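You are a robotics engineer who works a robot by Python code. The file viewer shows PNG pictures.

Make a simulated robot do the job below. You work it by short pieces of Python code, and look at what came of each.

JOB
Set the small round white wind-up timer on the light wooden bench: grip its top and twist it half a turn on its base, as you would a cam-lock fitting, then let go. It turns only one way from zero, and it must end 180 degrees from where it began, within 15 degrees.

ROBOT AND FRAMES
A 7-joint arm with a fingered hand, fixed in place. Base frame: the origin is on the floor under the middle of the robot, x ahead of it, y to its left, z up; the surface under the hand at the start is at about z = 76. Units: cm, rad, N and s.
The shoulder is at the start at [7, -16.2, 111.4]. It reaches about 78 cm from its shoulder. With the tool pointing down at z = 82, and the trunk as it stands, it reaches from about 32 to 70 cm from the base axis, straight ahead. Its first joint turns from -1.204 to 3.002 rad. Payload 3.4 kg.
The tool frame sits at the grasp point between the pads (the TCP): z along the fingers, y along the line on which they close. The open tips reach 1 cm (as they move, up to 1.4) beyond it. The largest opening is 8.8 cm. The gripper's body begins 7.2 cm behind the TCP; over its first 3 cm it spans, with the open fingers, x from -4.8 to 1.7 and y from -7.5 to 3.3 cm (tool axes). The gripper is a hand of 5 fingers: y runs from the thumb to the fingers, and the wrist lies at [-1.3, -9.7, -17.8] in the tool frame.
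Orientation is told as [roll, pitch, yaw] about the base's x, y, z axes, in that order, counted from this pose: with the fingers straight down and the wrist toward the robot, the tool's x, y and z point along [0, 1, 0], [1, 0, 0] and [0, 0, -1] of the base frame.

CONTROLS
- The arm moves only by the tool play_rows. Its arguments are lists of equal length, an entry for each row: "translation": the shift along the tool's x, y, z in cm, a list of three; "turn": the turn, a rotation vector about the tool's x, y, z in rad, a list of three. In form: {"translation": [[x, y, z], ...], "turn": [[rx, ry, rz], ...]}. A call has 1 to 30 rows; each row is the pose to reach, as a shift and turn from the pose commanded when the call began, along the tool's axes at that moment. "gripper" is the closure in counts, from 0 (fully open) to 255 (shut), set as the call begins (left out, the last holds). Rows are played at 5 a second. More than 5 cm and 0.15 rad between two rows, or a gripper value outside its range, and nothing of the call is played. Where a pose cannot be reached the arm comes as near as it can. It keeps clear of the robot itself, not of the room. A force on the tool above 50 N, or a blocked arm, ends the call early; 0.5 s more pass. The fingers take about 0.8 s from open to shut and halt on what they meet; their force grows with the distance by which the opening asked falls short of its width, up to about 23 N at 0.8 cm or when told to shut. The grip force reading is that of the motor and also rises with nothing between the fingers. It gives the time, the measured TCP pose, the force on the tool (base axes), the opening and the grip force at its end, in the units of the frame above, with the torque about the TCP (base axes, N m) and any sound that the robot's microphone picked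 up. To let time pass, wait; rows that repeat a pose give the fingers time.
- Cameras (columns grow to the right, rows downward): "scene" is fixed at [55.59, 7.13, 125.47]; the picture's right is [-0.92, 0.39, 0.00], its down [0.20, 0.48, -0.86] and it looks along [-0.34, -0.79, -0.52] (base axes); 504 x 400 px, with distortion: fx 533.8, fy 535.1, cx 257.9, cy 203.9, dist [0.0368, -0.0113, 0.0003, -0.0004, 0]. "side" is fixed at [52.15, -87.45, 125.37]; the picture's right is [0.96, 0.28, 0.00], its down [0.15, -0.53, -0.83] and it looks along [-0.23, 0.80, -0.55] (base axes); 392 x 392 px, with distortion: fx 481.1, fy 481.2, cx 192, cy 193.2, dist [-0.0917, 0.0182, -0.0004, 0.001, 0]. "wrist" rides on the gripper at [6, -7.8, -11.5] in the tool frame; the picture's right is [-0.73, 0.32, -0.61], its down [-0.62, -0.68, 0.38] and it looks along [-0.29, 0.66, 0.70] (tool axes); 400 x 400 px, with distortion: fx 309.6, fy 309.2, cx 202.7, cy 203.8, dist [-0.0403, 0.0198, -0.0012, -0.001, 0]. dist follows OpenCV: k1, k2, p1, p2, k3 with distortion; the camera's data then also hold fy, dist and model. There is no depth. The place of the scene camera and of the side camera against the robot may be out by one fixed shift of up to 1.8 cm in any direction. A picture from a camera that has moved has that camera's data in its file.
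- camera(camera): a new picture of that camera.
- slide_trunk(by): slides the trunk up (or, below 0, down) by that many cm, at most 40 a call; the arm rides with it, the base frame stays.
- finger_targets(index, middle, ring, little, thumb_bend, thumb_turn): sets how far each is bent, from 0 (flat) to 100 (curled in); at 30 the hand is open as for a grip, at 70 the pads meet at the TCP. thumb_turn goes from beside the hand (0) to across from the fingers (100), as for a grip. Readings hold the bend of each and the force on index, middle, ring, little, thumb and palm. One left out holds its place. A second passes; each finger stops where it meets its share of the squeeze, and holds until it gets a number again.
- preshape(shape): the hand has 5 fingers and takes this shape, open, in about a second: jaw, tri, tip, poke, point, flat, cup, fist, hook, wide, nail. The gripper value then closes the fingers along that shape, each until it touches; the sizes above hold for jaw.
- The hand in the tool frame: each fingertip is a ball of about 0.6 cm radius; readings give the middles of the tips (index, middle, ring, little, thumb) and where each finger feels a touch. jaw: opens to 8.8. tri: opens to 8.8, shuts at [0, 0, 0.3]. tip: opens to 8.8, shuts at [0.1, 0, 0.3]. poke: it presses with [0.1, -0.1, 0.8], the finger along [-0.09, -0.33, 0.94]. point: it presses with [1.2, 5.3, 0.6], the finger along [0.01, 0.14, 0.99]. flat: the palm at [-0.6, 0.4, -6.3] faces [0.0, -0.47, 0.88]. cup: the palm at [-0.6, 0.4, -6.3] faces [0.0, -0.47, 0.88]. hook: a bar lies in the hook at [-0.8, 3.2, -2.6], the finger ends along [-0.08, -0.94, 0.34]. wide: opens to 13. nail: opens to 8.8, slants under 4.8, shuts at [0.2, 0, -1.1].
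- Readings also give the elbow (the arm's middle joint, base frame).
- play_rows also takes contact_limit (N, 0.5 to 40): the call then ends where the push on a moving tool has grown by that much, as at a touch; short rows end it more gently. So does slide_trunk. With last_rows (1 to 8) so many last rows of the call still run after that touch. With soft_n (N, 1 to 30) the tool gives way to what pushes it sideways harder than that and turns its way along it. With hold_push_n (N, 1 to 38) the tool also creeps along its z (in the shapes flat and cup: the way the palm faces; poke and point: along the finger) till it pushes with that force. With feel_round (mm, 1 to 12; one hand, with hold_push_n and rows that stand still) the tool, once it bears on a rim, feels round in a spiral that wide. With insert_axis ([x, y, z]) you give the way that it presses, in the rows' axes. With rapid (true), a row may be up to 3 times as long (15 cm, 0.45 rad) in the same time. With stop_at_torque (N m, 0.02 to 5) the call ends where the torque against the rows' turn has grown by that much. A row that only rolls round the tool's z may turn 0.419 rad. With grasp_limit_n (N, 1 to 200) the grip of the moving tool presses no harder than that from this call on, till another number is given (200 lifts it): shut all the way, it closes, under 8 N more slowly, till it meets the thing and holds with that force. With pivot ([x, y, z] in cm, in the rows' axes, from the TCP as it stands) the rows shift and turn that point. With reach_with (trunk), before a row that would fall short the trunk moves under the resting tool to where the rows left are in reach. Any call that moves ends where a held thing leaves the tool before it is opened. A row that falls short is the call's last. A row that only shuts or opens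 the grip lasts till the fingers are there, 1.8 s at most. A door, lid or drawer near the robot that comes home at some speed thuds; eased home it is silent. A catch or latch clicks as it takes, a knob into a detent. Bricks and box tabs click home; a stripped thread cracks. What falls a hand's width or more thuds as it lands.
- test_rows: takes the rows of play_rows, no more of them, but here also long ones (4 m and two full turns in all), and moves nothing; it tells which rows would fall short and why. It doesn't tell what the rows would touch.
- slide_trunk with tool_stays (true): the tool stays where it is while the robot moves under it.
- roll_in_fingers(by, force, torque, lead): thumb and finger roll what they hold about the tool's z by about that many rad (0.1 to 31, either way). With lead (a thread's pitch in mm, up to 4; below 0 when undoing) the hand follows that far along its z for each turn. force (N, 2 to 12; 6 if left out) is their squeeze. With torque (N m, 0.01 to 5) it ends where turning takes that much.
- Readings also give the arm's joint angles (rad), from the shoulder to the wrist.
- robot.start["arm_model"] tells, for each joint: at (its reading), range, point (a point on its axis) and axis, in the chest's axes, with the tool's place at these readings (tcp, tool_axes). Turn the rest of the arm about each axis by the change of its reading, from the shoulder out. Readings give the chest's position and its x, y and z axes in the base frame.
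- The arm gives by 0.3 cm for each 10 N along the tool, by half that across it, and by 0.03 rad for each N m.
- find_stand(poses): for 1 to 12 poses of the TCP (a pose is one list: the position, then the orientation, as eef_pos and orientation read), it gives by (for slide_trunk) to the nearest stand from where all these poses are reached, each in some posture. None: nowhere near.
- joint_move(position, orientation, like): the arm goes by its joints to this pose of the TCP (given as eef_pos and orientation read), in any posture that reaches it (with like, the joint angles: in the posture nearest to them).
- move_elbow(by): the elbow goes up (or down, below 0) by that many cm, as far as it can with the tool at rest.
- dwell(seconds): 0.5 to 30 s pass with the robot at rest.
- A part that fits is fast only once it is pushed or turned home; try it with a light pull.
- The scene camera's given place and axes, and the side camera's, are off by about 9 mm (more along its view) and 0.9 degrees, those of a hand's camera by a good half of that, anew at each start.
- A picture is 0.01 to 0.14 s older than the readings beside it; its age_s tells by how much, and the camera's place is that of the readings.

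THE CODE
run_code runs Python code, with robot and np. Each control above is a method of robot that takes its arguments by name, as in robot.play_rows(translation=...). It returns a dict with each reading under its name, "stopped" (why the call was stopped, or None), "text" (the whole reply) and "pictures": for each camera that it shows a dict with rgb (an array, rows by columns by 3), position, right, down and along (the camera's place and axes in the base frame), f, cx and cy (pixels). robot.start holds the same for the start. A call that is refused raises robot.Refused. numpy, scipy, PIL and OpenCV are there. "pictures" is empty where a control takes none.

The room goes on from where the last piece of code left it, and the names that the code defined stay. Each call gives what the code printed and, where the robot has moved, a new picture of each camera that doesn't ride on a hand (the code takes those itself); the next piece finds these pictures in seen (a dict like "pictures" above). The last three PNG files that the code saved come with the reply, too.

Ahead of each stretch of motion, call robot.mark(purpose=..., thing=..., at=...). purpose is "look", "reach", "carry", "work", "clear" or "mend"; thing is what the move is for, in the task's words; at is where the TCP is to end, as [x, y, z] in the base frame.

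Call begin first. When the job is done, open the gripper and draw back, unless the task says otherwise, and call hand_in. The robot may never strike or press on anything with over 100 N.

Request:
begin()

```text
The code runs in /workdir/runs/start0.
t: 0.0
eef_pos: [31.67, -44.68, 95.14]
orientation: [-0.001, -0.001, 0.001]
ft_force: [0.3, 0.9, -0.4]
moment: [0.0, 0.02, 0.01]
width: 8.75
gripper_force: 0.1
shape: jaw
bend: [30.0, 30.0, 30.0, 30.0, 30.0, 97.0]
finger forces: [0.0, 0.0, 0.0, 0.0, 0.1, 0.0]
fingertips: [[0.47, 4.87, 0.21], [-0.89, 5.05, 0.28], [-2.37, 5.03, -0.01], [-3.58, 4.74, -1.61], [-0.01, -5.0, 0.08]]
joint angles: [-0.766, 1.051, 1.196, 2.119, 1.375, -1.412, 0.056]
elbow: [-1.03, -44.13, 101.07]
trunk travel left (down, up): [-60.0, 34.0]
chest position: [-0.12, -0.32, 111.36]
chest axes: [[1.0, 0.0002, 0.0005], [-0.0002, 1.0, 0.0025], [-0.0005, -0.0025, 1.0]]
at 0 s; pictures: scene, side
```

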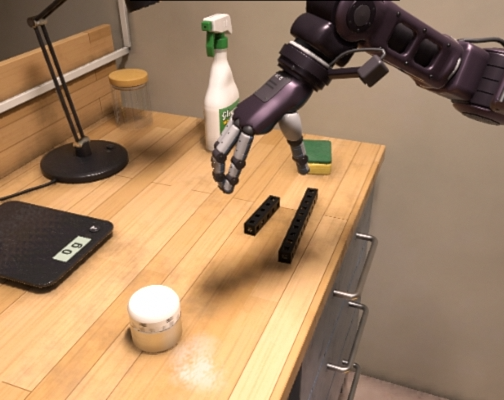

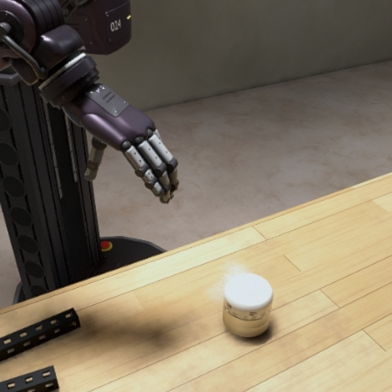

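```python
from PIL import Image
import cv2
print(robot.start.keys())
for k,v in robot.start.items():
    if k not in('pictures','text'): print(k,v)
P=robot.start['pictures']
for k,p in P.items():
    print(k,{a:(b if a!='rgb' else b.shape) for a,b in p.items()})
def crop(p,x0,y0,x1,y1,s,name):
    im=Image.fromarray(p['rgb'][y0:y1,x0:x1].astype(np.uint8)).resize(((x1-x0)*s,(y1-y0)*s),Image.BICUBIC); im.save(name)
crop(P['scene'],110,270,200,370,10,'a.png')
crop(P['side'],205,255,295,355,10,'b.png')
w=robot.camera(camera='wrist')
print(w['text'])
Image.fromarray(w['pictures']['wrist']['rgb']).resize((800,800)).save('c.png')
```

```text
dict_keys(['stopped', 'text', 't', 'eef_pos', 'orientation', 'ft_force', 'moment', 'width', 'gripper_force', 'shape', 'bend', 'finger forces', 'fingertips', 'joint angles', 'elbow', 'trunk travel left (down, up)', 'chest position', 'chest axes', 'pictures', 'arm_model'])
stopped None
t 0.0
eef_pos [31.67, -44.68, 95.14]
orientation [-0.001, -0.001, 0.001]
ft_force [0.3, 0.9, -0.4]
moment [0.0, 0.02, 0.01]
width 8.75
gripper_force 0.1
shape jaw
bend [30.0, 30.0, 30.0, 30.0, 30.0, 97.0]
finger forces [0.0, 0.0, 0.0, 0.0, 0.1, 0.0]
fingertips [[0.47, 4.87, 0.21], [-0.89, 5.05, 0.28], [-2.37, 5.03, -0.01], [-3.58, 4.74, -1.61], [-0.01, -5.0, 0.08]]
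joint angles [-0.766, 1.051, 1.196, 2.119, 1.375, -1.412, 0.056]
elbow [-1.03, -44.13, 101.07]
trunk travel left (down, up) [-60.0, 34.0]
chest position [-0.12, -0.32, 111.36]
chest axes [[1.0, 0.0002, 0.0005], [-0.0002, 1.0, 0.0025], [-0.0005, -0.0025, 1.0]]
arm_model {'at': [-0.7655, 1.05069, 1.19485, 2.1197, 1.37619, -1.4118, 0.0562], 'range': [[-1.15192, 2.96706], [-0.40143, 2.56563], [-2.56563, 2.56563], [0.03491, 2.51327], [-2.86234, 2.86234], [-1.41372, 1.41372], [-3.00197, 3.00197]], 'point': [[7.05, -9.23, 0.02], [7.05, -15.89, 0.04], [3.86, -23.94, -3.26], [-1.24, -44.04, -10.03], [6.52, -46.34, -6.51], [22.19, -45.28, 1.76], [25.5, -45.3, -2.64]], 'axis': [[0.0, -1.0, 0.0025], [-0.7207, 0.0017, 0.6932], [-0.3446, -0.8686, -0.356], [-0.4495, -0.1803, 0.8749], [0.8829, 0.0595, 0.4658], [0.0465, -0.9981, 0.0393], [0.6011, -0.0034, -0.7991]], 'slides': [False, False, False, False, False, False, False], 'tcp': [31.86, -44.11, -16.04], 'tool_axes': [[-0.0016, 1.0, -0.0055], [1.0, 0.0016, -0.0008], [-0.0008, -0.0055, -1.0]]}
scene {'position': array([ 55.59,   7.13, 125.47]), 'right': array([-0.9188,  0.3947,  0.    ]), 'down': array([ 0.2046,  0.4762, -0.8552]), 'along': array([-0.3376, -0.7857, -0.5183]), 'f': 533.8, 'cx': 257.9, 'cy': 203.9, 'fy': 535.1, 'dist': array([ 0.0368, -0.0113,  0.0003, -0.0004,  0.    ]), 'model': 'radial', 'age_s': 0.079, 'rgb': (400, 504, 3)}
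wrist {'position': array([ 23.79, -38.67, 106.67]), 'right': array([ 0.3248, -0.7252,  0.6071]), 'down': array([-0.6805, -0.6249, -0.3825]), 'along': array([ 0.6568, -0.2889, -0.6966]), 'f': 309.6, 'cx': 202.7, 'cy': 203.8, 'fy': 309.2, 'dist': array([-0.0403,  0.0198, -0.0012, -0.001 ,  0.    ]), 'model': 'radial', 'age_s': 0.086, 'rgb': (400, 400, 3)}
side {'position': array([ 52.15, -87.45, 125.37]), 'right': array([0.9614, 0.2753, 0.    ]), 'down': array([ 0.1517, -0.5297, -0.8345]), 'along': array([-0.2297,  0.8023, -0.5509]), 'f': 481.1, 'cx': 192.0, 'cy': 193.2, 'fy': 481.2, 'dist': array([-0.0917,  0.0182, -0.0004,  0.001 ,  0.    ]), 'model': 'radial', 'age_s': 0.073, 'rgb': (392, 392, 3)}
taken
at 0 s; pictures: a.png, b.png, c.png
```

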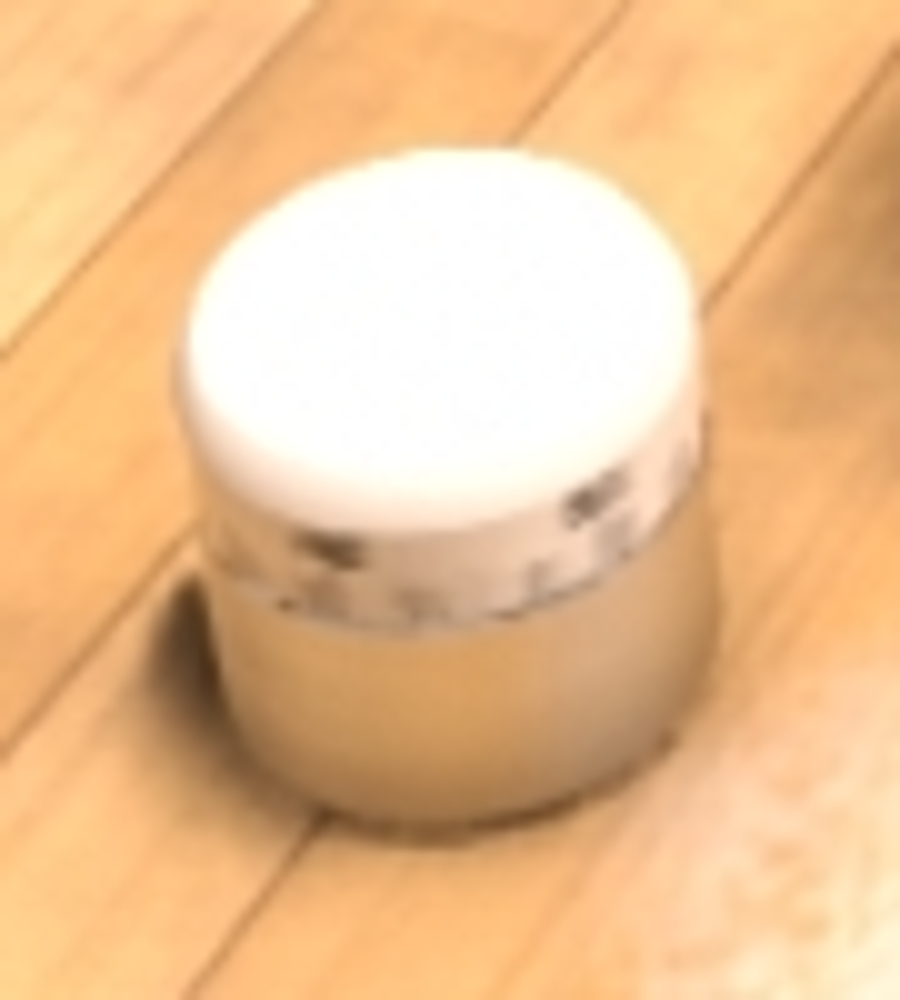

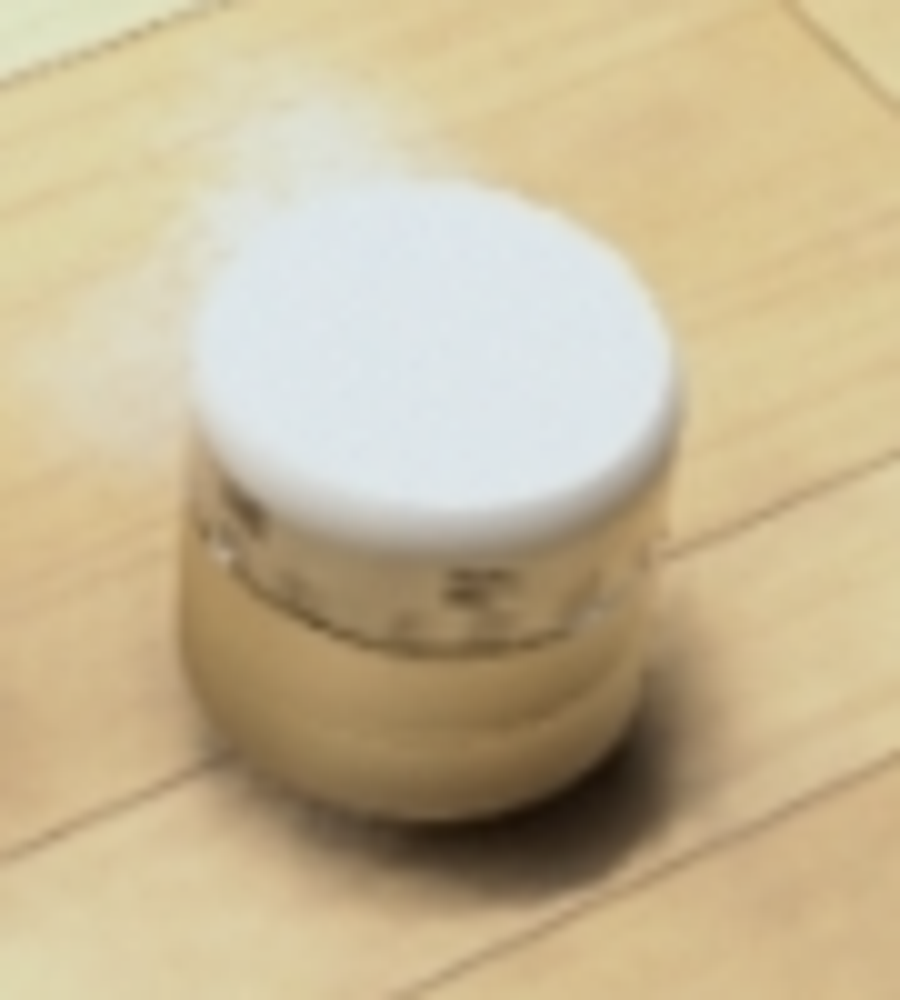

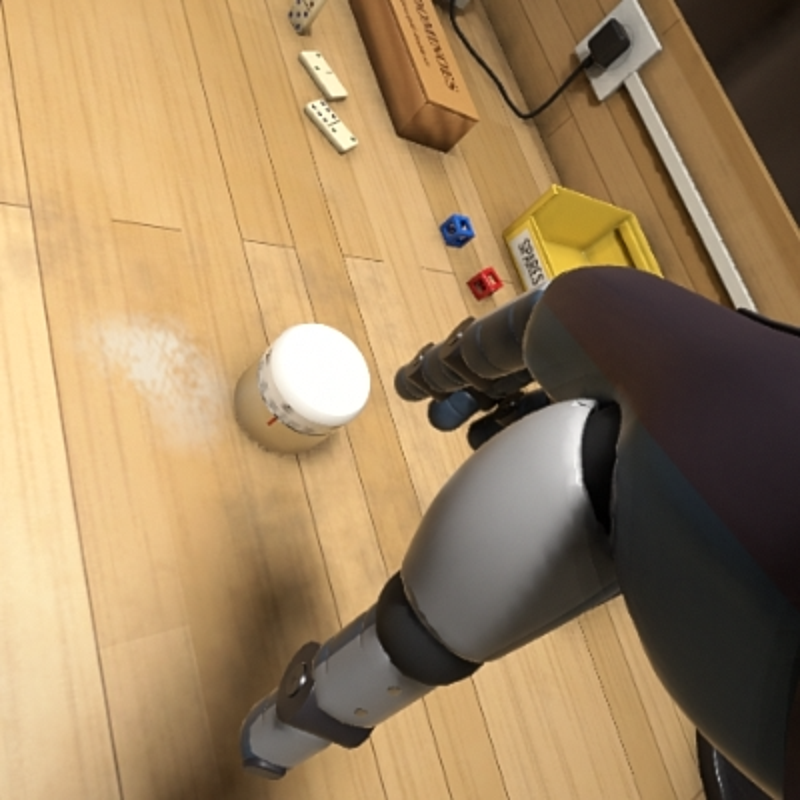

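```python
W0=w['pictures']['wrist']
crop(W0,110,150,200,240,10,'a.png')
def ray(p,u,v):
    K=np.array([[p['f'],0,p['cx']],[0,p['fy'],p['cy']],[0,0,1]])
    n=cv2.undistortPoints(np.array([[[u,v]]],float),K,np.array(p['dist']))[0,0]
    d=n[0]*p['right']+n[1]*p['down']+p['along']
    return np.array(p['position']),d/np.linalg.norm(d)
def proj(p,X):
    X=np.atleast_2d(X)-p['position']
    c=np.stack([X@p['right'],X@p['down'],X@p['along']],1)
    K=np.array([[p['f'],0,p['cx']],[0,p['fy'],p['cy']],[0,0,1]])
    return cv2.projectPoints(c,np.zeros(3),np.zeros(3),K,np.array(p['dist']))[0][:,0]
def tri(rs):
    A=np.zeros((3,3));b=np.zeros(3)
    for o,d in rs:
        M=np.eye(3)-np.outer(d,d);A+=M;b+=M@o
    X=np.linalg.solve(A,b)
    return X,[np.linalg.norm(np.cross(X-o,d)) for o,d in rs]
r1=ray(P['scene'],110+44.2-.5,270+32.5-.5);r2=ray(P['side'],205+43.7-.5,255+35-.5);r3=ray(W0,160,186)
print(tri([r1,r2]),tri([r1,r3]),tri([r2,r3]),tri([r1,r2,r3]),sep='\n')
```

```text
(array([ 47.30312731, -43.26315604,  81.67979904]), [np.float64(0.40192736574951055), np.float64(0.4019273657495038)])
(array([ 47.1900663 , -44.4083415 ,  80.05644888]), [np.float64(0.5214534362939738), np.float64(0.5214534362939854)])
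(array([ 46.40197175, -43.47504266,  81.23682732]), [np.float64(0.7069125029880385), np.float64(0.7069125029880318)])
(array([ 46.9013439 , -43.61068388,  81.12888169]), [np.float64(0.7414533282781846), np.float64(0.6859086625233981), np.float64(0.9512815740204824)])
at 0 s; pictures: a.png
```

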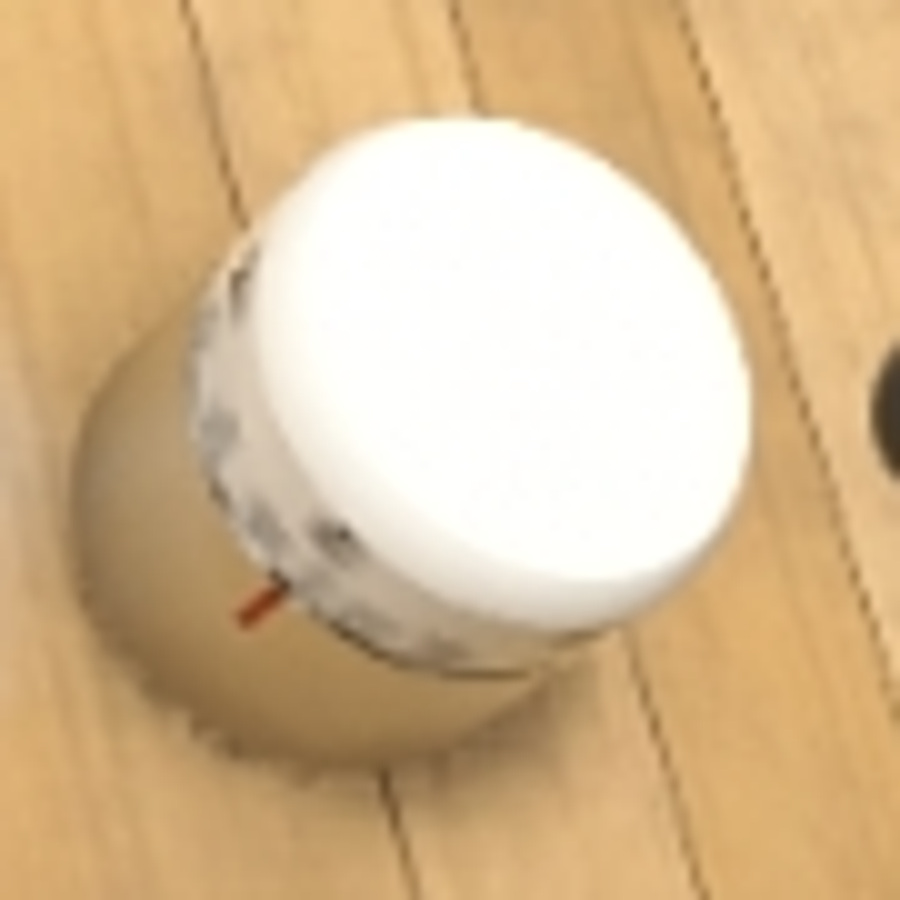

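```python
from scipy.spatial.transform import Rotation as Rot
from scipy.optimize import least_squares
R0=np.array([[0,1,0],[1,0,0],[0,0,-1.]]).T
def Rof(o): return Rot.from_euler('xyz',o).as_matrix()@R0
s=robot.start
tips=np.array(s['eef_pos'])+np.array(s['fingertips'])@Rof(s['orientation']).T
print(tips)
def overlay(p,pts,box,sc,name,curves=()):
    x0,y0,x1,y1=box
    im=np.array(Image.fromarray(p['rgb'][y0:y1,x0:x1].astype(np.uint8)).resize(((x1-x0)*sc,(y1-y0)*sc),Image.BICUBIC))
    if len(pts):
      for u,v in proj(p,np.array(pts)):
        cv2.circle(im,(int((u+.5-x0)*sc),int((v+.5-y0)*sc)),4,(0,255,0),-1)
    for c in curves:
        q=((proj(p,c)+.5-[x0,y0])*sc).astype(np.int32)
        cv2.polylines(im,[q],True,(255,0,0),1)
    if name: Image.fromarray(im).save(name)
    return im
overlay(P['scene'],tips,(200,110,330,210),8,'a.png')
overlay(P['side'],tips,(70,120,200,220),8,'b.png')
overlay(W0,tips,(100,150,300,400),4,'c.png')
```

```text
[[ 36.53973581 -44.20534026  94.93440021]
 [ 36.72116434 -45.56522883  94.86594028]
 [ 36.70235259 -47.04495765  95.15739999]
 [ 36.41196007 -48.25364804  96.75831839]
 [ 26.67009507 -44.69507991  95.05501008]]
at 0 s; pictures: a.png, b.png, c.png
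```

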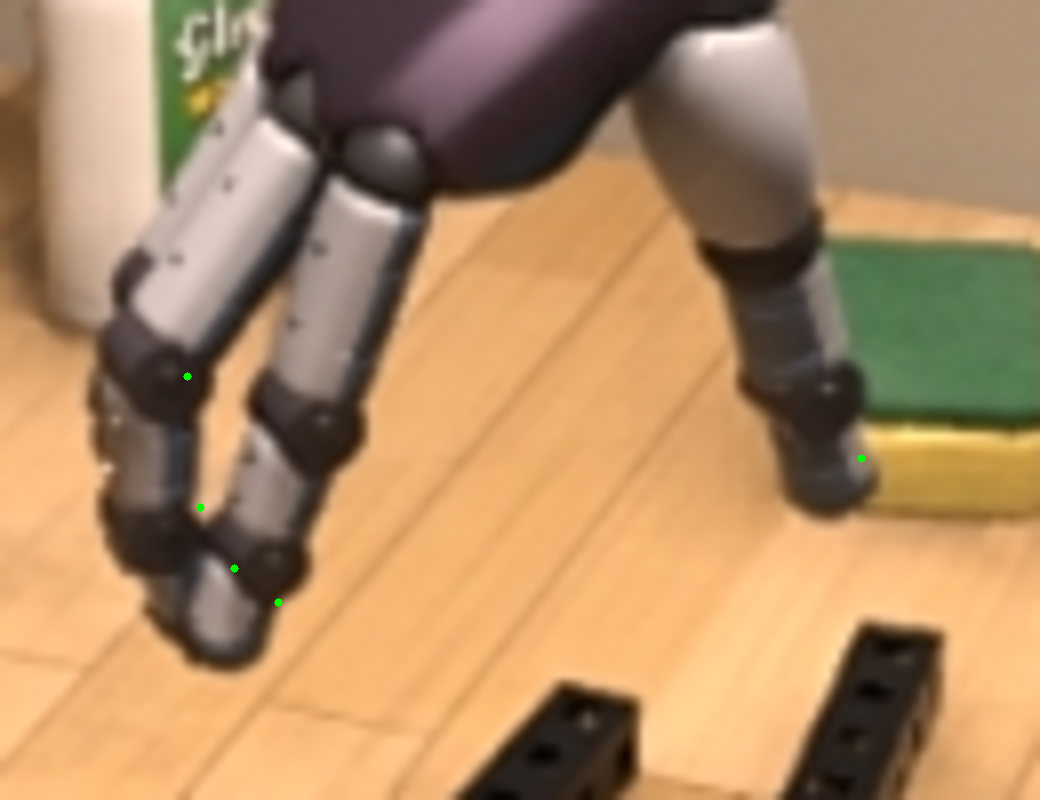

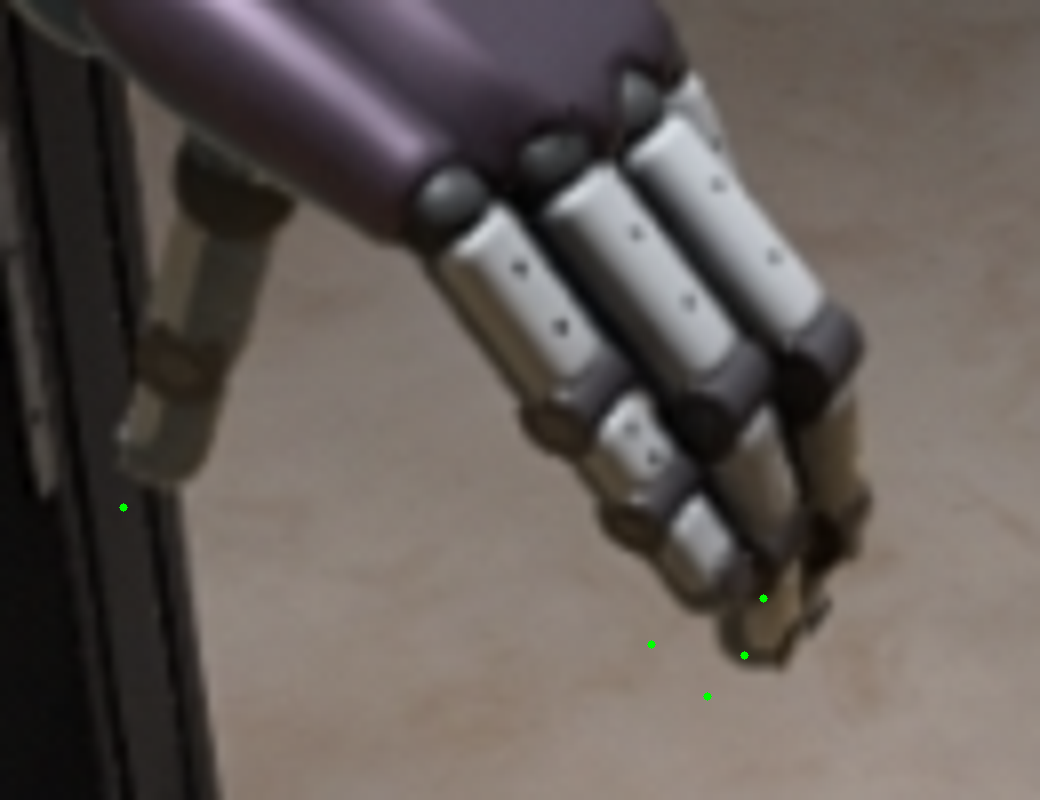

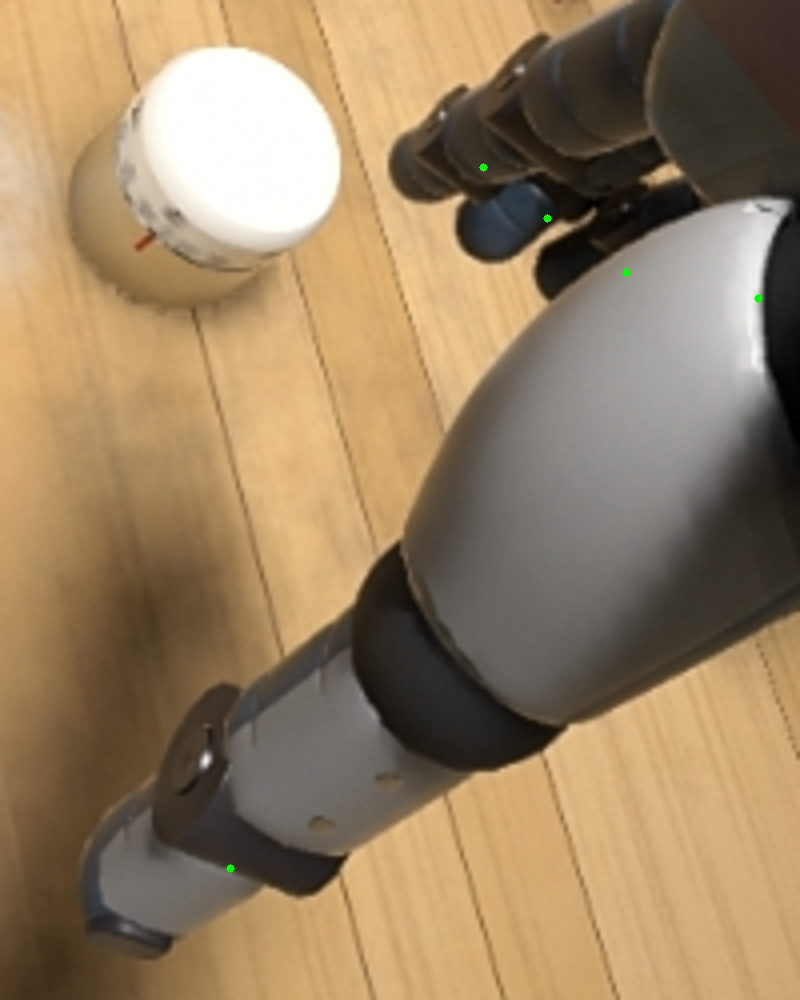

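```python
def px(o,sc,q): return np.array([o[0]+q[0]/sc-.5,o[1]+q[1]/sc-.5])
def pert(p,d):
    Rm=np.stack([p['right'],p['down'],p['along']],1)
    Rn=Rm@Rot.from_rotvec(d[3:]).as_matrix()
    q=dict(p);q['position']=p['position']+Rm@d[:3];q['right'],q['down'],q['along']=Rn.T
    return q
tipobs={'scene':[(0,px((200,110),8,(228,628))),(4,px((200,110),8,(826,478)))],
 'side':[(3,px((70,120),8,(712,572))),(2,px((70,120),8,(760,628))),(4,px((70,120),8,(160,452)))],
 'wrist':[(0,px((100,150),4,(422,168))),(1,px((100,150),4,(492,228))),(2,px((100,150),4,(570,272))),(4,px((100,150),4,(130,900)))]}
# silhouette points of the top (far edge), seam (near edge)
top={'scene':[px((110,270),10,q) for q in [(188,325),(225,252),(320,180),(460,147),(580,172),(665,238),(697,320)]],
 'side':[px((205,255),10,q) for q in [(195,350),(225,262),(310,200),(420,180),(540,205),(635,275),(682,370)]],
 'wrist':[px((110,150),10,q) for q in [(290,185),(360,135),(450,117),(560,143),(660,210),(730,310),(752,410),(735,510),(690,578)]]}
seam={'scene':[px((110,270),10,q) for q in [(230,582),(300,613),(420,630),(520,615),(610,578),(680,510)]],
 'side':[px((205,255),10,q) for q in [(215,555),(290,615),(370,645),(450,657),(540,643),(610,610)]],
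 'wrist':[px((110,150),10,q) for q in [(192,400),(212,490),(275,578),(350,635),(440,672),(520,675)]]}
cams0={'scene':P['scene'],'side':P['side'],'wrist':W0}
th=np.linspace(0,2*np.pi,361)
def circ(x,y,z,r): return np.stack([x+r*np.cos(th),y+r*np.sin(th),z+0*th],1)
def sdist(c,q):
    return cv2.pointPolygonTest(c.astype(np.float32).reshape(-1,1,2),(float(q[0]),float(q[1])),True)
def raycirc(p,q,x,y,z,r):
    o,d=ray(p,*q); X=o+d*(z-o[2])/d[2]
    return (np.hypot(X[0]-x,X[1]-y)-r)*p['f']/np.linalg.norm(X-o)*0.8
def res(v):
    x,y,zt,zs,r=v[:5];out=[]
    for i,k in enumerate(cams0):
        d=v[5+6*i:11+6*i];p=pert(cams0[k],d)
        sp=(0.45,0.006) if k=='wrist' else (1.0,0.010)
        out+=list(d[:3]/sp[0])+list(d[3:]/sp[1])
        for j,q in tipobs[k]: out+=list((proj(p,tips[j])[0]-q)/(3 if k=='wrist' else 1.5))
        for q in top[k]: out.append(raycirc(p,q,x,y,zt-0.25,r-0.1)/0.5)
        for q in seam[k]: out.append(raycirc(p,q,x,y,zs,r)/0.5)
    return np.array(out)
f=least_squares(res,np.r_[47,-43.6,81.5,79,3.1,np.zeros(18)])
print(f.x.round(3),f.cost, np.sqrt(np.diag(np.linalg.inv(f.jac.T@f.jac)))[:5])
v=f.x
cams={k:pert(cams0[k],v[5+6*i:11+6*i]) for i,k in enumerate(cams0)}
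x,y,zt,zs,r=v[:5]
cs=[circ(x,y,zt-.25,r-.1),circ(x,y,zs,r),circ(x,y,76,r)]
overlay(cams['scene'],[],(110,270,200,370),8,'a.png',cs)
overlay(cams['side'],[],(205,255,295,355),8,'b.png',cs)
overlay(cams['wrist'],[],(110,150,200,240),8,'c.png',cs)
for yaw in range(-180,181,30):
    print(yaw, robot.find_stand(poses=[[x,y,80.5,0,0,np.radians(yaw)]])['text'])
```

```text
[ 4.6546e+01 -4.4483e+01  8.1765e+01  7.9474e+01  3.1300e+00  1.6900e-01
 -5.7300e-01  1.9160e+00 -2.0000e-03  7.0000e-03  5.0000e-03 -8.0700e-01
  5.1600e-01  2.4600e-01 -8.0000e-03  3.0000e-03 -3.0000e-03  9.0000e-01
 -1.5700e-01 -2.4000e-02 -1.0000e-03 -3.0000e-03  0.0000e+00] 22.738193362595638 [0.16289361 0.12616472 0.19250479 0.20609746 0.03660154]
-180 by: None
-150 by: -10.0
-120 by: -10.0
-90 by: 0.0
-60 by: 0.0
-30 by: 0.0
0 by: 0.0
30 by: -10.0
60 by: -10.0
90 by: None
120 by: None
150 by: None
180 by: None
at 0 s; pictures: scene, side, a.png, b.png, c.png
```

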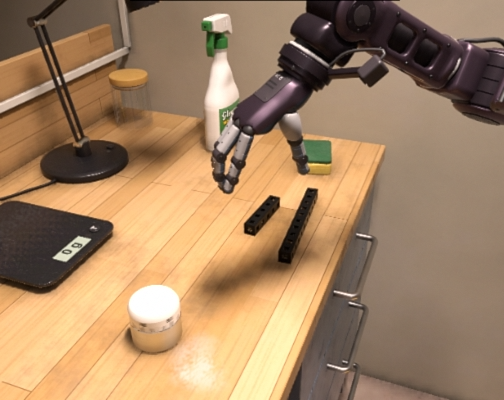

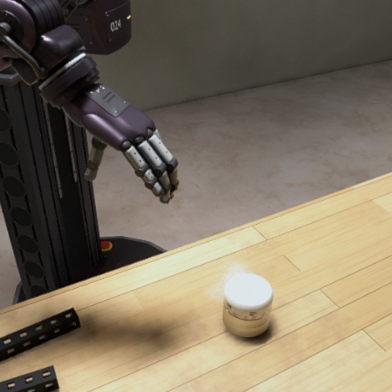

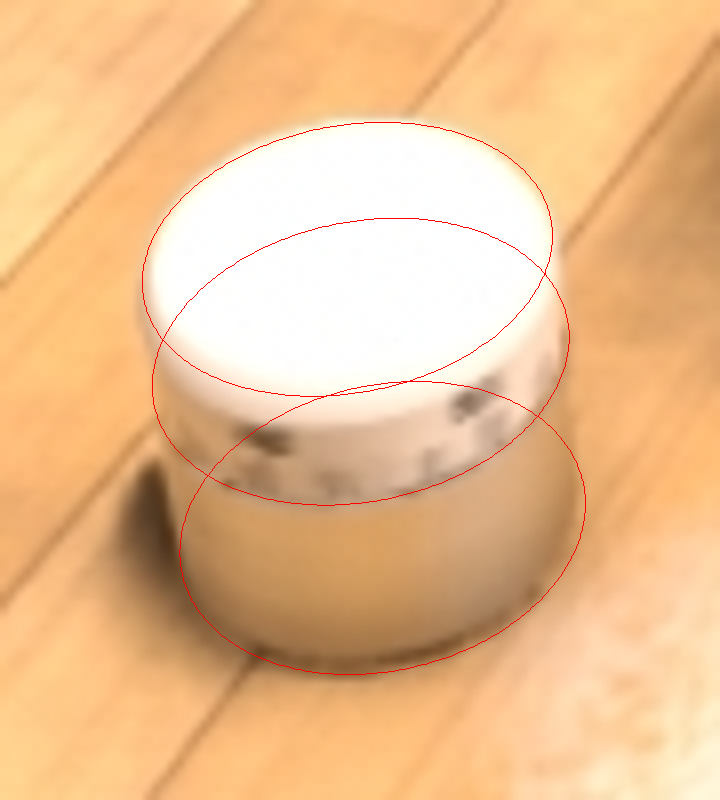

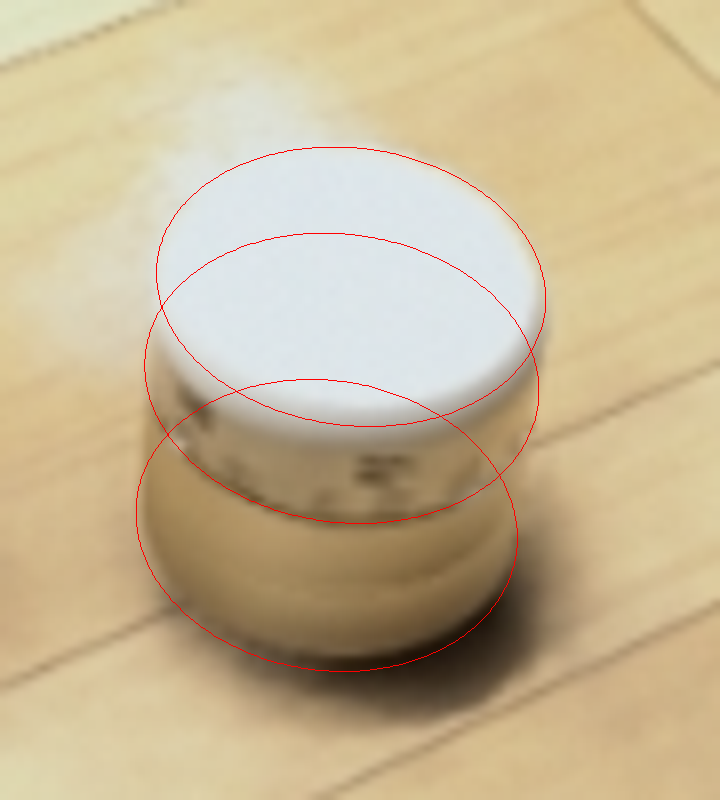

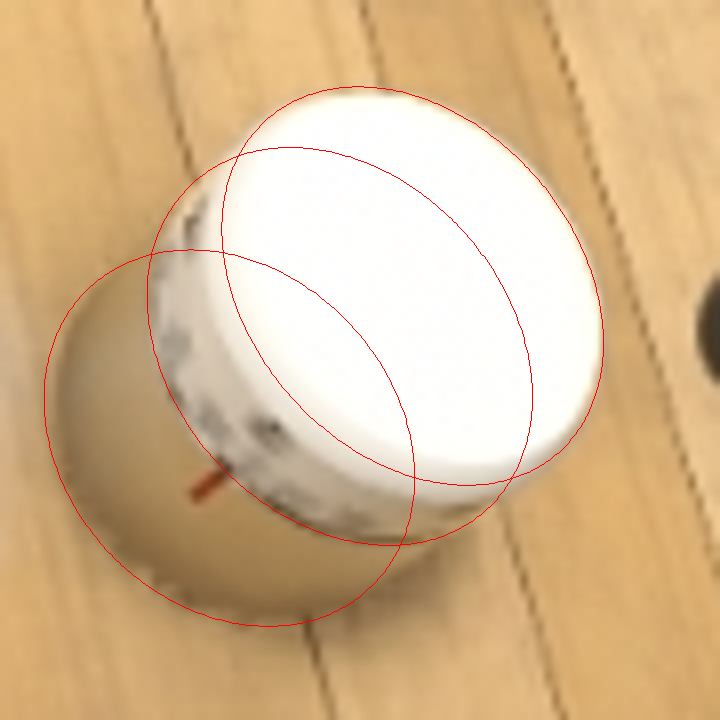

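```python
C=np.array([46.55,-44.48])
am=robot.start['arm_model']
at=np.array(am['at']);rng=np.array(am['range']);pts_=np.array(am['point']);ax_=np.array(am['axis']);ax_/=np.linalg.norm(ax_,axis=1)[:,None]
tcp0=np.array(am['tcp']);TA=np.array(am['tool_axes']).T
ch0=np.array(s['chest position']);CA=np.array(s['chest axes']).T
def fk(q,dz=0,full=False):
    Rr=np.eye(3);t=np.zeros(3);J=[]
    for i in range(7):
        J.append(CA@(Rr@pts_[i]+t)+ch0+[0,0,dz])
        Ri=Rot.from_rotvec(ax_[i]*(q[i]-at[i])).as_matrix()
        t=Rr@(pts_[i]-Ri@pts_[i])+t;Rr=Rr@Ri
    p=CA@(Rr@tcp0+t)+ch0+[0,0,dz];Rt=CA@Rr@TA
    return (p,Rt,J) if full else (p,Rt)
print(fk(at))
def ik(p,Rt,q0,dz,wq=0.05,wm=0.1):
    def r_(q):
        a,b=fk(q,dz)
        m=np.minimum(q-rng[:,0],rng[:,1]-q)
        return np.r_[a-p,20*Rot.from_matrix(b@Rt.T).as_rotvec(),wq*(q-q0),wm*np.maximum(0,0.3-m)]
    f=least_squares(r_,np.clip(q0,rng[:,0]+1e-4,rng[:,1]-1e-4),bounds=(rng[:,0],rng[:,1]))
    return f.x,np.linalg.norm(f.fun[:6])
np.set_printoptions(suppress=True,precision=2,linewidth=150)
for dz in (5,0,-5,-10,-15):
    print('dz',dz)
    q=at.copy()
    for yaw in (0,20,40,60,45,30,0,-30,-60,-90,-120,-135,-150):
        q,e=ik(np.r_[C,80.6],Rof([0,0,np.radians(yaw)]),q,dz)
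        print(yaw,q,round(e,2),fk(q,dz,True)[2][3])
```

```text
(array([ 31.756842, -44.383528,  95.225655]), array([[-1.79725000e-03,  1.00000008e+00, -2.98900000e-04],
       [ 1.00001343e+00,  1.80200000e-03, -3.00016000e-03],
       [-3.00080000e-03, -2.96000000e-04, -1.00001415e+00]]))
dz 5
0 [ 0.1   0.78  0.22  1.5   0.88 -1.14 -0.23] 0.0 [ 11.86 -38.36  95.21]
20 [ 0.18  0.85  0.15  1.33  1.19 -1.17 -0.69] 0.0 [ 13.31 -39.78  97.22]
40 [ 0.35  0.93 -0.06  1.1   1.45 -1.27 -1.12] 0.0 [ 16.06 -40.84  99.85]
60 [ 0.64  0.96 -0.42  0.8   1.66 -1.41 -1.56] 0.0 [ 20.26 -40.81 102.96]
45 [ 0.47  1.05 -0.4   1.03  1.73 -1.17 -1.24] 0.0 [ 16.64 -42.49 103.04]
30 [ 0.32  1.12 -0.38  1.22  1.67 -0.94 -0.89] 0.0 [ 13.97 -43.62 103.64]
0 [ 0.09  1.1  -0.17  1.5   1.1  -0.83  0.02] 0.0 [ 10.98 -43.53 102.24]
-30 [ 0.08  0.93 -0.06  1.64  0.54 -1.13  0.7 ] 0.0 [ 11.28 -40.95  98.15]
-60 [ 0.31  0.99 -0.41  1.63  0.39 -1.41  1.37] 0.0 [ 14.84 -41.42 100.11]
-90 [ 1.3   1.07 -1.82  1.47  0.9  -1.41  2.21] 0.0 [ 23.44 -41.94 111.07]
-120 [ 1.53  0.84 -2.24  1.17  1.4  -1.41  2.52] 0.0 [ 29.04 -37.8  113.61]
-135 [ 1.55  0.73 -2.4   0.97  1.7  -1.41  2.58] 0.0 [ 31.19 -35.36 113.65]
-150 [ 1.54  0.65 -2.57  0.8   2.01 -1.41  2.64] 0.57 [ 32.44 -33.58 113.19]
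dz 0
0 [-1.14  1.76  0.58  1.6   1.4  -0.37  0.36] 0.0 [ 14.57 -46.27 112.25]
20 [-1.15  1.82  0.53  1.43  2.37 -0.41 -0.83] 0.0 [ 16.12 -45.81 112.75]
40 [-1.15  1.93  0.41  1.27  2.86 -0.64 -1.5 ] 0.64 [ 18.96 -44.7  113.85]
60 [-1.15  1.98  0.4   1.21  2.86 -0.84 -1.77] 2.41 [ 20.2  -44.09 114.39]
45 [-1.15  1.94  0.41  1.25  2.86 -0.69 -1.57] 1.1 [ 19.21 -44.58 113.96]
30 [-1.15  1.89  0.44  1.33  2.76 -0.52 -1.29] 0.0 [ 17.98 -45.12 113.5 ]
0 [-1.01  1.81  0.38  1.6   1.42 -0.3   0.39] 0.0 [ 15.49 -45.94 113.64]
-30 [-1.06  1.86  0.44  1.74  0.77 -0.66  1.51] 0.0 [ 17.   -45.43 114.06]
-60 [-1.08  2.1   0.36  1.73  0.9  -0.93  2.08] 0.0 [ 22.66 -42.42 116.67]
-90 [-1.15  2.32  0.32  1.57  1.32 -1.06  2.38] 0.0 [ 27.85 -38.22 117.71]
-120 [-1.15  2.57  0.07  1.38  1.94 -1.    2.5 ] 1.39 [ 31.86 -32.87 119.35]
-135 [-1.15  2.57  0.06  1.33  2.11 -1.07  2.59] 2.58 [ 31.85 -32.89 119.34]
-150 [-1.15  2.57  0.04  1.27  2.29 -1.13  2.68] 3.68 [ 31.81 -32.95 119.32]
dz -5
0 [-1.    1.67  0.67  1.66  1.42 -0.6   0.27] 0.0 [ 12.08 -46.8  106.98]
20 [-1.    1.72  0.62  1.5   2.05 -0.6  -0.57] 0.0 [ 13.48 -46.5  107.79]
40 [-1.08  1.84  0.59  1.29  2.54 -0.79 -1.25] 0.0 [ 16.62 -45.58 108.81]
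60 [-1.15  2.    0.48  1.07  2.86 -1.05 -1.74] 0.24 [ 20.88 -43.71 109.79]
45 [-1.05  1.91  0.46  1.23  2.72 -0.83 -1.44] 0.0 [ 18.14 -44.92 109.89]
30 [-0.85  1.87  0.28  1.4   2.59 -0.6  -1.11] 0.0 [ 16.2  -45.48 110.84]
0 [-0.66  2.14 -0.2   1.66  2.67 -0.06 -0.54] 0.0 [ 19.04 -42.55 117.41]
-30 [-0.83  2.57 -0.41  1.8   2.86  0.27  0.11] 0.2 [ 27.31 -33.99 121.57]
-60 [-0.86  2.57 -0.44  1.71  2.86  0.1   0.57] 5.22 [ 27.76 -34.06 120.87]
-90 [-0.94  2.57 -0.04  1.63  1.61 -0.82  2.34] 0.0 [ 29.49 -33.14 119.29]
-120 [-1.08  2.52  0.17  1.35  1.9  -1.19  2.45] 0.0 [ 30.64 -33.9  115.72]
-135 [-1.15  2.57  0.14  1.19  2.13 -1.29  2.49] 0.09 [ 31.95 -32.7  114.41]
-150 [-1.15  2.57  0.11  1.13  2.29 -1.34  2.61] 1.34 [ 31.91 -32.78 114.38]
dz -10
0 [ 0.18  1.18  0.12  1.69  1.16 -1.27  0.07] 0.0 [ 11.79 -44.92  90.64]
20 [ 0.29  1.24 -0.02  1.53  1.47 -1.23 -0.39] 0.0 [ 12.51 -45.44  92.58]
40 [ 0.56  1.25 -0.28  1.33  1.7  -1.35 -0.85] 0.0 [ 14.9  -45.22  93.79]
60 [ 1.16  1.28 -1.08  1.08  2.04 -1.41 -1.31] 0.0 [ 17.94 -45.02  98.04]
45 [ 1.14  1.38 -1.13  1.27  2.03 -1.18 -1.03] 0.0 [ 15.07 -46.05  98.93]
30 [ 1.12  1.46 -1.16  1.43  1.92 -0.99 -0.69] 0.0 [ 12.84 -46.62  99.74]
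0 [ 1.09  1.54 -1.18  1.69  1.42 -0.85  0.21] 0.0 [ 10.73 -46.99 100.62]
-30 [ 1.1   1.49 -1.17  1.84  0.98 -1.12  1.  ] 0.0 [ 12.04 -46.78 100.  ]
-60 [ 1.78  1.35 -1.92  1.82  0.92 -1.41  1.62] 0.0 [ 16.29 -45.77 102.35]
-90 [ 2.18  1.03 -2.57  1.66  1.27 -1.41  2.16] 0.37 [ 22.45 -41.9  109.22]
-120 [ 2.07  0.92 -2.57  1.41  1.56 -1.41  2.44] 3.56 [ 25.54 -39.88 108.83]
-135 [ 2.04  0.91 -2.57  1.34  1.68 -1.41  2.61] 5.03 [ 26.12 -39.55 108.4 ]
-150 [ 2.02  0.9  -2.57  1.3   1.8  -1.41  2.8 ] 6.26 [ 26.27 -39.52 108.07]
dz -15
0 [-0.9   1.61  0.94  1.7   1.49 -0.98  0.19] 0.0 [ 10.66 -47.    97.19]
20 [-0.89  1.65  0.9   1.53  1.85 -0.97 -0.39] 0.0 [ 11.71 -46.82  97.95]
40 [-0.92  1.76  0.84  1.33  2.21 -1.09 -0.94] 0.0 [ 14.28 -46.18  99.54]
60 [-0.98  1.92  0.73  1.09  2.52 -1.28 -1.44] 0.0 [ 18.26 -44.64 101.46]
45 [-0.84  1.81  0.68  1.27  2.35 -1.1  -1.1 ] 0.0 [ 15.25 -45.76 100.84]
30 [-0.72  1.72  0.65  1.44  2.09 -0.98 -0.7 ] 0.0 [ 12.85 -46.49  99.64]
0 [-0.65  1.62  0.68  1.7   1.5  -0.96  0.19] 0.0 [ 10.65 -46.99  97.57]
-30 [-0.68  1.68  0.67  1.84  1.13 -1.14  0.99] 0.0 [ 11.97 -46.7   99.06]
-60 [-0.66  1.93  0.49  1.83  1.13 -1.3   1.65] 0.0 [ 16.33 -44.65 104.45]
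-90 [-0.7   2.27  0.28  1.67  1.48 -1.32  2.12] 0.0 [ 22.31 -39.3  110.25]
-120 [-0.84  2.47  0.2   1.39  1.89 -1.41  2.35] 0.0 [ 27.14 -34.86 110.73]
-135 [-0.88  2.57  0.08  1.27  2.14 -1.41  2.42] 0.66 [ 28.86 -32.84 110.69]
-150 [-0.89  2.57  0.03  1.23  2.28 -1.41  2.56] 2.32 [ 28.86 -32.97 110.55]
at 0 s; pictures: none, as the robot has not moved
```

```python
def rows_to(poses,cur):
    p0,Rc=cur
    T=[(Rc.T@(np.array(p)-p0)).tolist() for p,_ in poses]
    U=[Rot.from_matrix(Rc.T@Rm).as_rotvec().tolist() for _,Rm in poses]
    return T,U
cur=(np.array(s['eef_pos']),Rof([0,0,0]))
for y0 in (60,45,30):
    poses=[(np.r_[C,87],Rof([0,0,np.radians(y0)]))]+[(np.r_[C,80.6],Rof([0,0,np.radians(y0-a)])) for a in range(0,181,15)]
    T,U=rows_to(poses,cur)
    print(y0,robot.test_rows(translation=T,turn=U))
```

```text
60 {'stopped': None, 'text': 'would fall short: row 2, 3, 4, 9, 10, 11, 12, 13, 14 (row 2: joint 1, 5 at its end (1 is at the shoulder); short by 5.2 cm and 0.0 rad; another posture of the arm reaches the last pose; with reach_with the robot looks for a place from which the rows are in reach)\nfingertips at the last pose, as now bent (base frame): [[44.7, -48.8, 80.4], [43.4, -48.2, 80.3], [42.2, -47.5, 80.6], [41.2, -46.6, 82.2], [49.2, -39.9, 80.5]]', 'would fall short': 'row 2, 3, 4, 9, 10, 11, 12, 13, 14 (row 2: joint 1, 5 at its end (1 is at the shoulder); short by 5.2 cm and 0.0 rad; another posture of the arm reaches the last pose; with reach_with the robot looks for a place from which the rows are in reach)', 'fingertips at the last pose, as now bent (base frame)': [[44.7, -48.8, 80.4], [43.4, -48.2, 80.3], [42.2, -47.5, 80.6], [41.2, -46.6, 82.2], [49.2, -39.9, 80.5]], 'pictures': {}}
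45 {'stopped': None, 'text': 'would fall short: row 2, 3, 8, 9, 10, 11, 12, 13, 14 (row 2: joint 1, 5 at its end (1 is at the shoulder); short by 1.9 cm and 0.0 rad; another posture of the arm reaches the last pose; with reach_with the robot looks for a place from which the rows are in reach)\nfingertips at the last pose, as now bent (base frame): [[43.6, -48.1, 80.4], [42.5, -47.2, 80.3], [41.5, -46.2, 80.6], [40.8, -45.1, 82.2], [50.2, -40.7, 80.5]]', 'would fall short': 'row 2, 3, 8, 9, 10, 11, 12, 13, 14 (row 2: joint 1, 5 at its end (1 is at the shoulder); short by 1.9 cm and 0.0 rad; another posture of the arm reaches the last pose; with reach_with the robot looks for a place from which the rows are in reach)', 'fingertips at the last pose, as now bent (base frame)': [[43.6, -48.1, 80.4], [42.5, -47.2, 80.3], [41.5, -46.2, 80.6], [40.8, -45.1, 82.2], [50.2, -40.7, 80.5]], 'pictures': {}}
30 {'stopped': None, 'text': 'would fall short: row 7, 8, 9, 10, 11, 12, 13, 14 (row 7: joint 2, 5 at its end (1 is at the shoulder); short by 0.1 cm and 0.262 rad; another posture of the arm reaches the last pose; with reach_with the robot looks for a place from which the rows are in reach)\nfingertips at the last pose, as now bent (base frame): [[42.7, -47.2, 80.4], [41.9, -46.0, 80.3], [41.2, -44.8, 80.6], [40.7, -43.6, 82.2], [51.0, -41.8, 80.5]]', 'would fall short': 'row 7, 8, 9, 10, 11, 12, 13, 14 (row 7: joint 2, 5 at its end (1 is at the shoulder); short by 0.1 cm and 0.262 rad; another posture of the arm reaches the last pose; with reach_with the robot looks for a place from which the rows are in reach)', 'fingertips at the last pose, as now bent (base frame)': [[42.7, -47.2, 80.4], [41.9, -46.0, 80.3], [41.2, -44.8, 80.6], [40.7, -43.6, 82.2], [51.0, -41.8, 80.5]], 'pictures':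 {}}
at 0 s; pictures: scene, side
```

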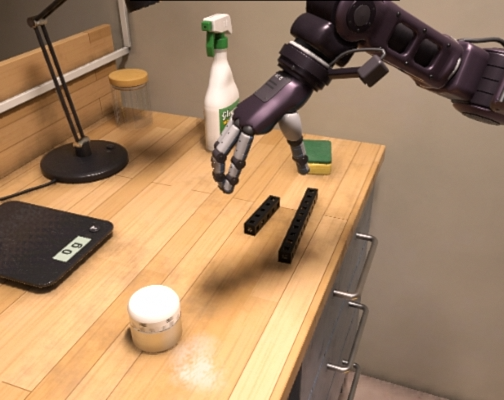

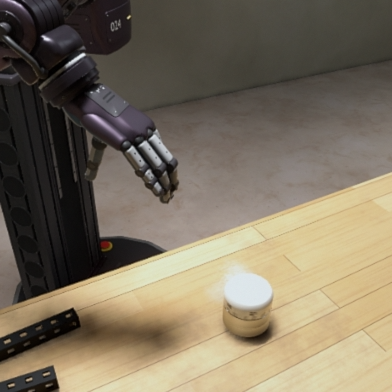

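```python
from scipy.optimize import minimize
def rotm(a,t):
    K=np.array([[0,-a[2],a[1]],[a[2],0,-a[0]],[-a[1],a[0],0]]);return np.eye(3)+np.sin(t)*K+(1-np.cos(t))*K@K
u_,_,vt_=np.linalg.svd(TA);TA=u_@vt_
u_,_,vt_=np.linalg.svd(CA);CA=u_@vt_
def fkj(q,dz):
    Rr=np.eye(3);t=np.zeros(3);Jp=[];Ja=[]
    for i in range(7):
        Jp.append(CA@(Rr@pts_[i]+t)+ch0+[0,0,dz]);Ja.append(CA@Rr@ax_[i])
        Ri=rotm(ax_[i],q[i]-at[i]);t=Rr@(pts_[i]-Ri@pts_[i])+t;Rr=Rr@Ri
    p=CA@(Rr@tcp0+t)+ch0+[0,0,dz];Rt=CA@Rr@TA
    J=np.array([np.r_[np.cross(a,p-o),20*a] for a,o in zip(Ja,Jp)]).T
    return p,Rt,J,Jp
def best(p,Rt,q0,dz):
    def eq(v):
        a,b,_,_=fkj(v[:7],dz);return np.r_[a-p,20*Rot.from_matrix(b@Rt.T).as_rotvec()]
    def eqj(v): return np.c_[fkj(v[:7],dz)[2],np.zeros(6)]
    A=np.r_[np.c_[np.eye(7),-np.ones(7)],np.c_[-np.eye(7),-np.ones(7)]];b=np.r_[-rng[:,0],rng[:,1]]
    f=minimize(lambda v:-v[7]+0.02*np.sum((v[:7]-q0)**2),np.r_[q0,0],jac=lambda v:np.r_[0.04*(v[:7]-q0),-1],method='SLSQP',constraints=[dict(type='eq',fun=eq,jac=eqj),dict(type='ineq',fun=lambda v:A@v+b,jac=lambda v:A)])
    return f.x[:7],f.x[7],np.linalg.norm(eq(f.x))
qm=np.array([-0.65,1.62,0.68,1.7,1.5,-0.96,0.19])
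for dz in (-6,-8,-10,-12,-14,-16,-18):
    out={}
    for seq in ((0,20,40,50,55,60,65,70,75),(-30,-60,-80,-100,-110,-120,-125,-130)):
        q=qm.copy()
        for yaw in seq:
            q,m,e=best(np.r_[C,80.6],Rof([0,0,np.radians(yaw)]),q,dz);out[yaw]=(m,e,q)
    print(dz,' '.join(f"{y}:{out[y][0]:.2f}{'!' if out[y][1]>.05 else ''}" for y in sorted(out)))
    print('   ',out[60][2],out[-60][2],out[-120][2])
```

```text
-6 -130:0.04 -125:0.06 -120:0.09 -110:0.13 -100:0.17 -80:0.27 -60:0.37 -30:0.52 0:0.60 20:0.47 40:0.21 50:0.10 55:0.06 60:0.01 65:-0.03 70:-0.07 75:-0.11
    [-1.14  2.    0.49  1.05  2.85 -1.08 -1.72] [-0.79  2.2   0.11  1.8   1.07 -0.88  2.03] [-1.06  2.48  0.22  1.36  1.85 -1.25  2.45]
-8 -130:0.06 -125:0.08 -120:0.11 -110:0.16 -100:0.20 -80:0.31 -60:0.43 -30:0.61 0:0.70 20:0.57 40:0.29 50:0.18 55:0.12 60:0.08 65:0.03 70:-0.01 75:-0.05
    [-1.07  1.99  0.5   1.07  2.78 -1.11 -1.66] [-0.73  2.14  0.16  1.82  1.1  -0.96  1.94] [-1.02  2.46  0.24  1.38  1.83 -1.31  2.44]
-10 -130:0.05 -125:0.07 -120:0.09 -110:0.14 -100:0.19 -80:0.30 -60:0.43 -30:0.65 0:0.79 20:0.66 40:0.36 50:0.24 55:0.18 60:0.14 65:0.09 70:0.05 75:0.01
    [-1.02  1.97  0.51  1.09  2.73 -1.15 -1.6 ] [-0.66  2.14  0.15  1.83  1.14 -0.99  1.89] [-0.96  2.47  0.21  1.39  1.86 -1.32  2.41]
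-12 -130:0.03 -125:0.05 -120:0.08 -110:0.12 -100:0.17 -80:0.28 -60:0.41 -30:0.63 0:0.77 20:0.72 40:0.42 50:0.29 55:0.24 60:0.19 65:0.14 70:0.09 75:0.02
    [-0.96  1.96  0.53  1.09  2.67 -1.19 -1.55] [-0.59  2.15  0.13  1.83  1.2  -1.    1.84] [-0.9   2.49  0.18  1.39  1.9  -1.34  2.38]
-14 -130:0.01 -125:0.03 -120:0.06 -110:0.11 -100:0.16 -80:0.27 -60:0.40 -30:0.61 0:0.74 20:0.69 40:0.45 50:0.32 55:0.26 60:0.19 65:0.13 70:0.06 75:-0.01
    [-0.89  1.97  0.5   1.09  2.67 -1.22 -1.52] [-0.52  2.17  0.11  1.83  1.25 -1.02  1.79] [-0.85  2.51  0.15  1.39  1.93 -1.36  2.35]
-16 -130:-0.01 -125:0.01 -120:0.04 -110:0.09 -100:0.14 -80:0.25 -60:0.38 -30:0.58 0:0.71 20:0.66 40:0.42 50:0.29 55:0.23 60:0.17 65:0.10 70:0.03 75:-0.04
    [-0.82  2.    0.44  1.08  2.7  -1.25 -1.52] [-0.47  2.19  0.1   1.83  1.3  -1.03  1.74] [-0.81  2.53  0.13  1.39  1.96 -1.38  2.31]
-18 -130:-0.04 -125:-0.01 -120:0.02 -110:0.07 -100:0.12 -80:0.23 -60:0.36 -30:0.56 0:0.68 20:0.62 40:0.39 50:0.26 55:0.20 60:0.13 65:0.07 70:-0.00 75:-0.08
    [-0.75  2.02  0.38  1.07  2.73 -1.28 -1.51] [-0.42  2.2   0.09  1.82  1.36 -1.05  1.69] [-0.77  2.55  0.1   1.38  1.99 -1.4   2.27]
at 0 s; pictures: none, as the robot has not moved
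```

```python
for dz in (-8,-10,-12,-14,-16):
  for y0 in (70,65,60,55,50):
    poses=[(np.r_[C,95.1],Rof([0,0,np.radians(y0)]))]+[(np.r_[C,80.6-dz],Rof([0,0,np.radians(y0-a)])) for a in list(range(0,181,10))+[185,190]]
    T,U=rows_to(poses,cur)
    print(dz,y0,robot.test_rows(translation=T,turn=U)['text'].split('\n')[0][:170])
```

```text
-8 70 would fall short: row 13, 14, 15, 16, 17, 18, 19, 20, 21, 22 (row 13: joint 2, 5 at its end (1 is at the shoulder); short by 0.3 cm and 0.209 rad; another posture of the 
-8 65 would fall short: row 12, 13, 14, 15, 16, 17, 18, 19, 20, 21, 22 (row 12: joint 2, 5 at its end (1 is at the shoulder); short by 0.3 cm and 0.122 rad; another posture of 
-8 60 every row is in reach
-8 55 every row is in reach
-8 50 every row is in reach
-10 70 every row is in reach
-10 65 every row is in reach
-10 60 every row is in reach
-10 55 every row is in reach
-10 50 every row is in reach
-12 70 every row is in reach
-12 65 every row is in reach
-12 60 every row is in reach
-12 55 every row is in reach
-12 50 would fall short: row 22 (row 22: joint 2, 6 at its end (1 is at the shoulder); short by 0.1 cm and 0.087 rad; another posture of the arm reaches the last pose; with reac
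-14 70 every row is in reach
-14 65 every row is in reach
-14 60 every row is in reach
-14 55 every row is in reach
-14 50 would fall short: row 22 (row 22: joint 2, 6 at its end (1 is at the shoulder); short by 0.3 cm and 0.122 rad; another posture of the arm reaches the last pose; with reac
-16 70 every row is in reach
-16 65 every row is in reach
-16 60 every row is in reach
-16 55 would fall short: row 22 (row 22: joint 2, 6 at its end (1 is at the shoulder); short by 0.3 cm and 0.122 rad; another posture of the arm reaches the last pose; with reac
-16 50 would fall short: row 21, 22 (row 21: joint 2, 6 at its end (1 is at the shoulder); short by 0.3 cm and 0.122 rad; another posture of the arm reaches the last pose; with
at 0 s; pictures: scene, side
```

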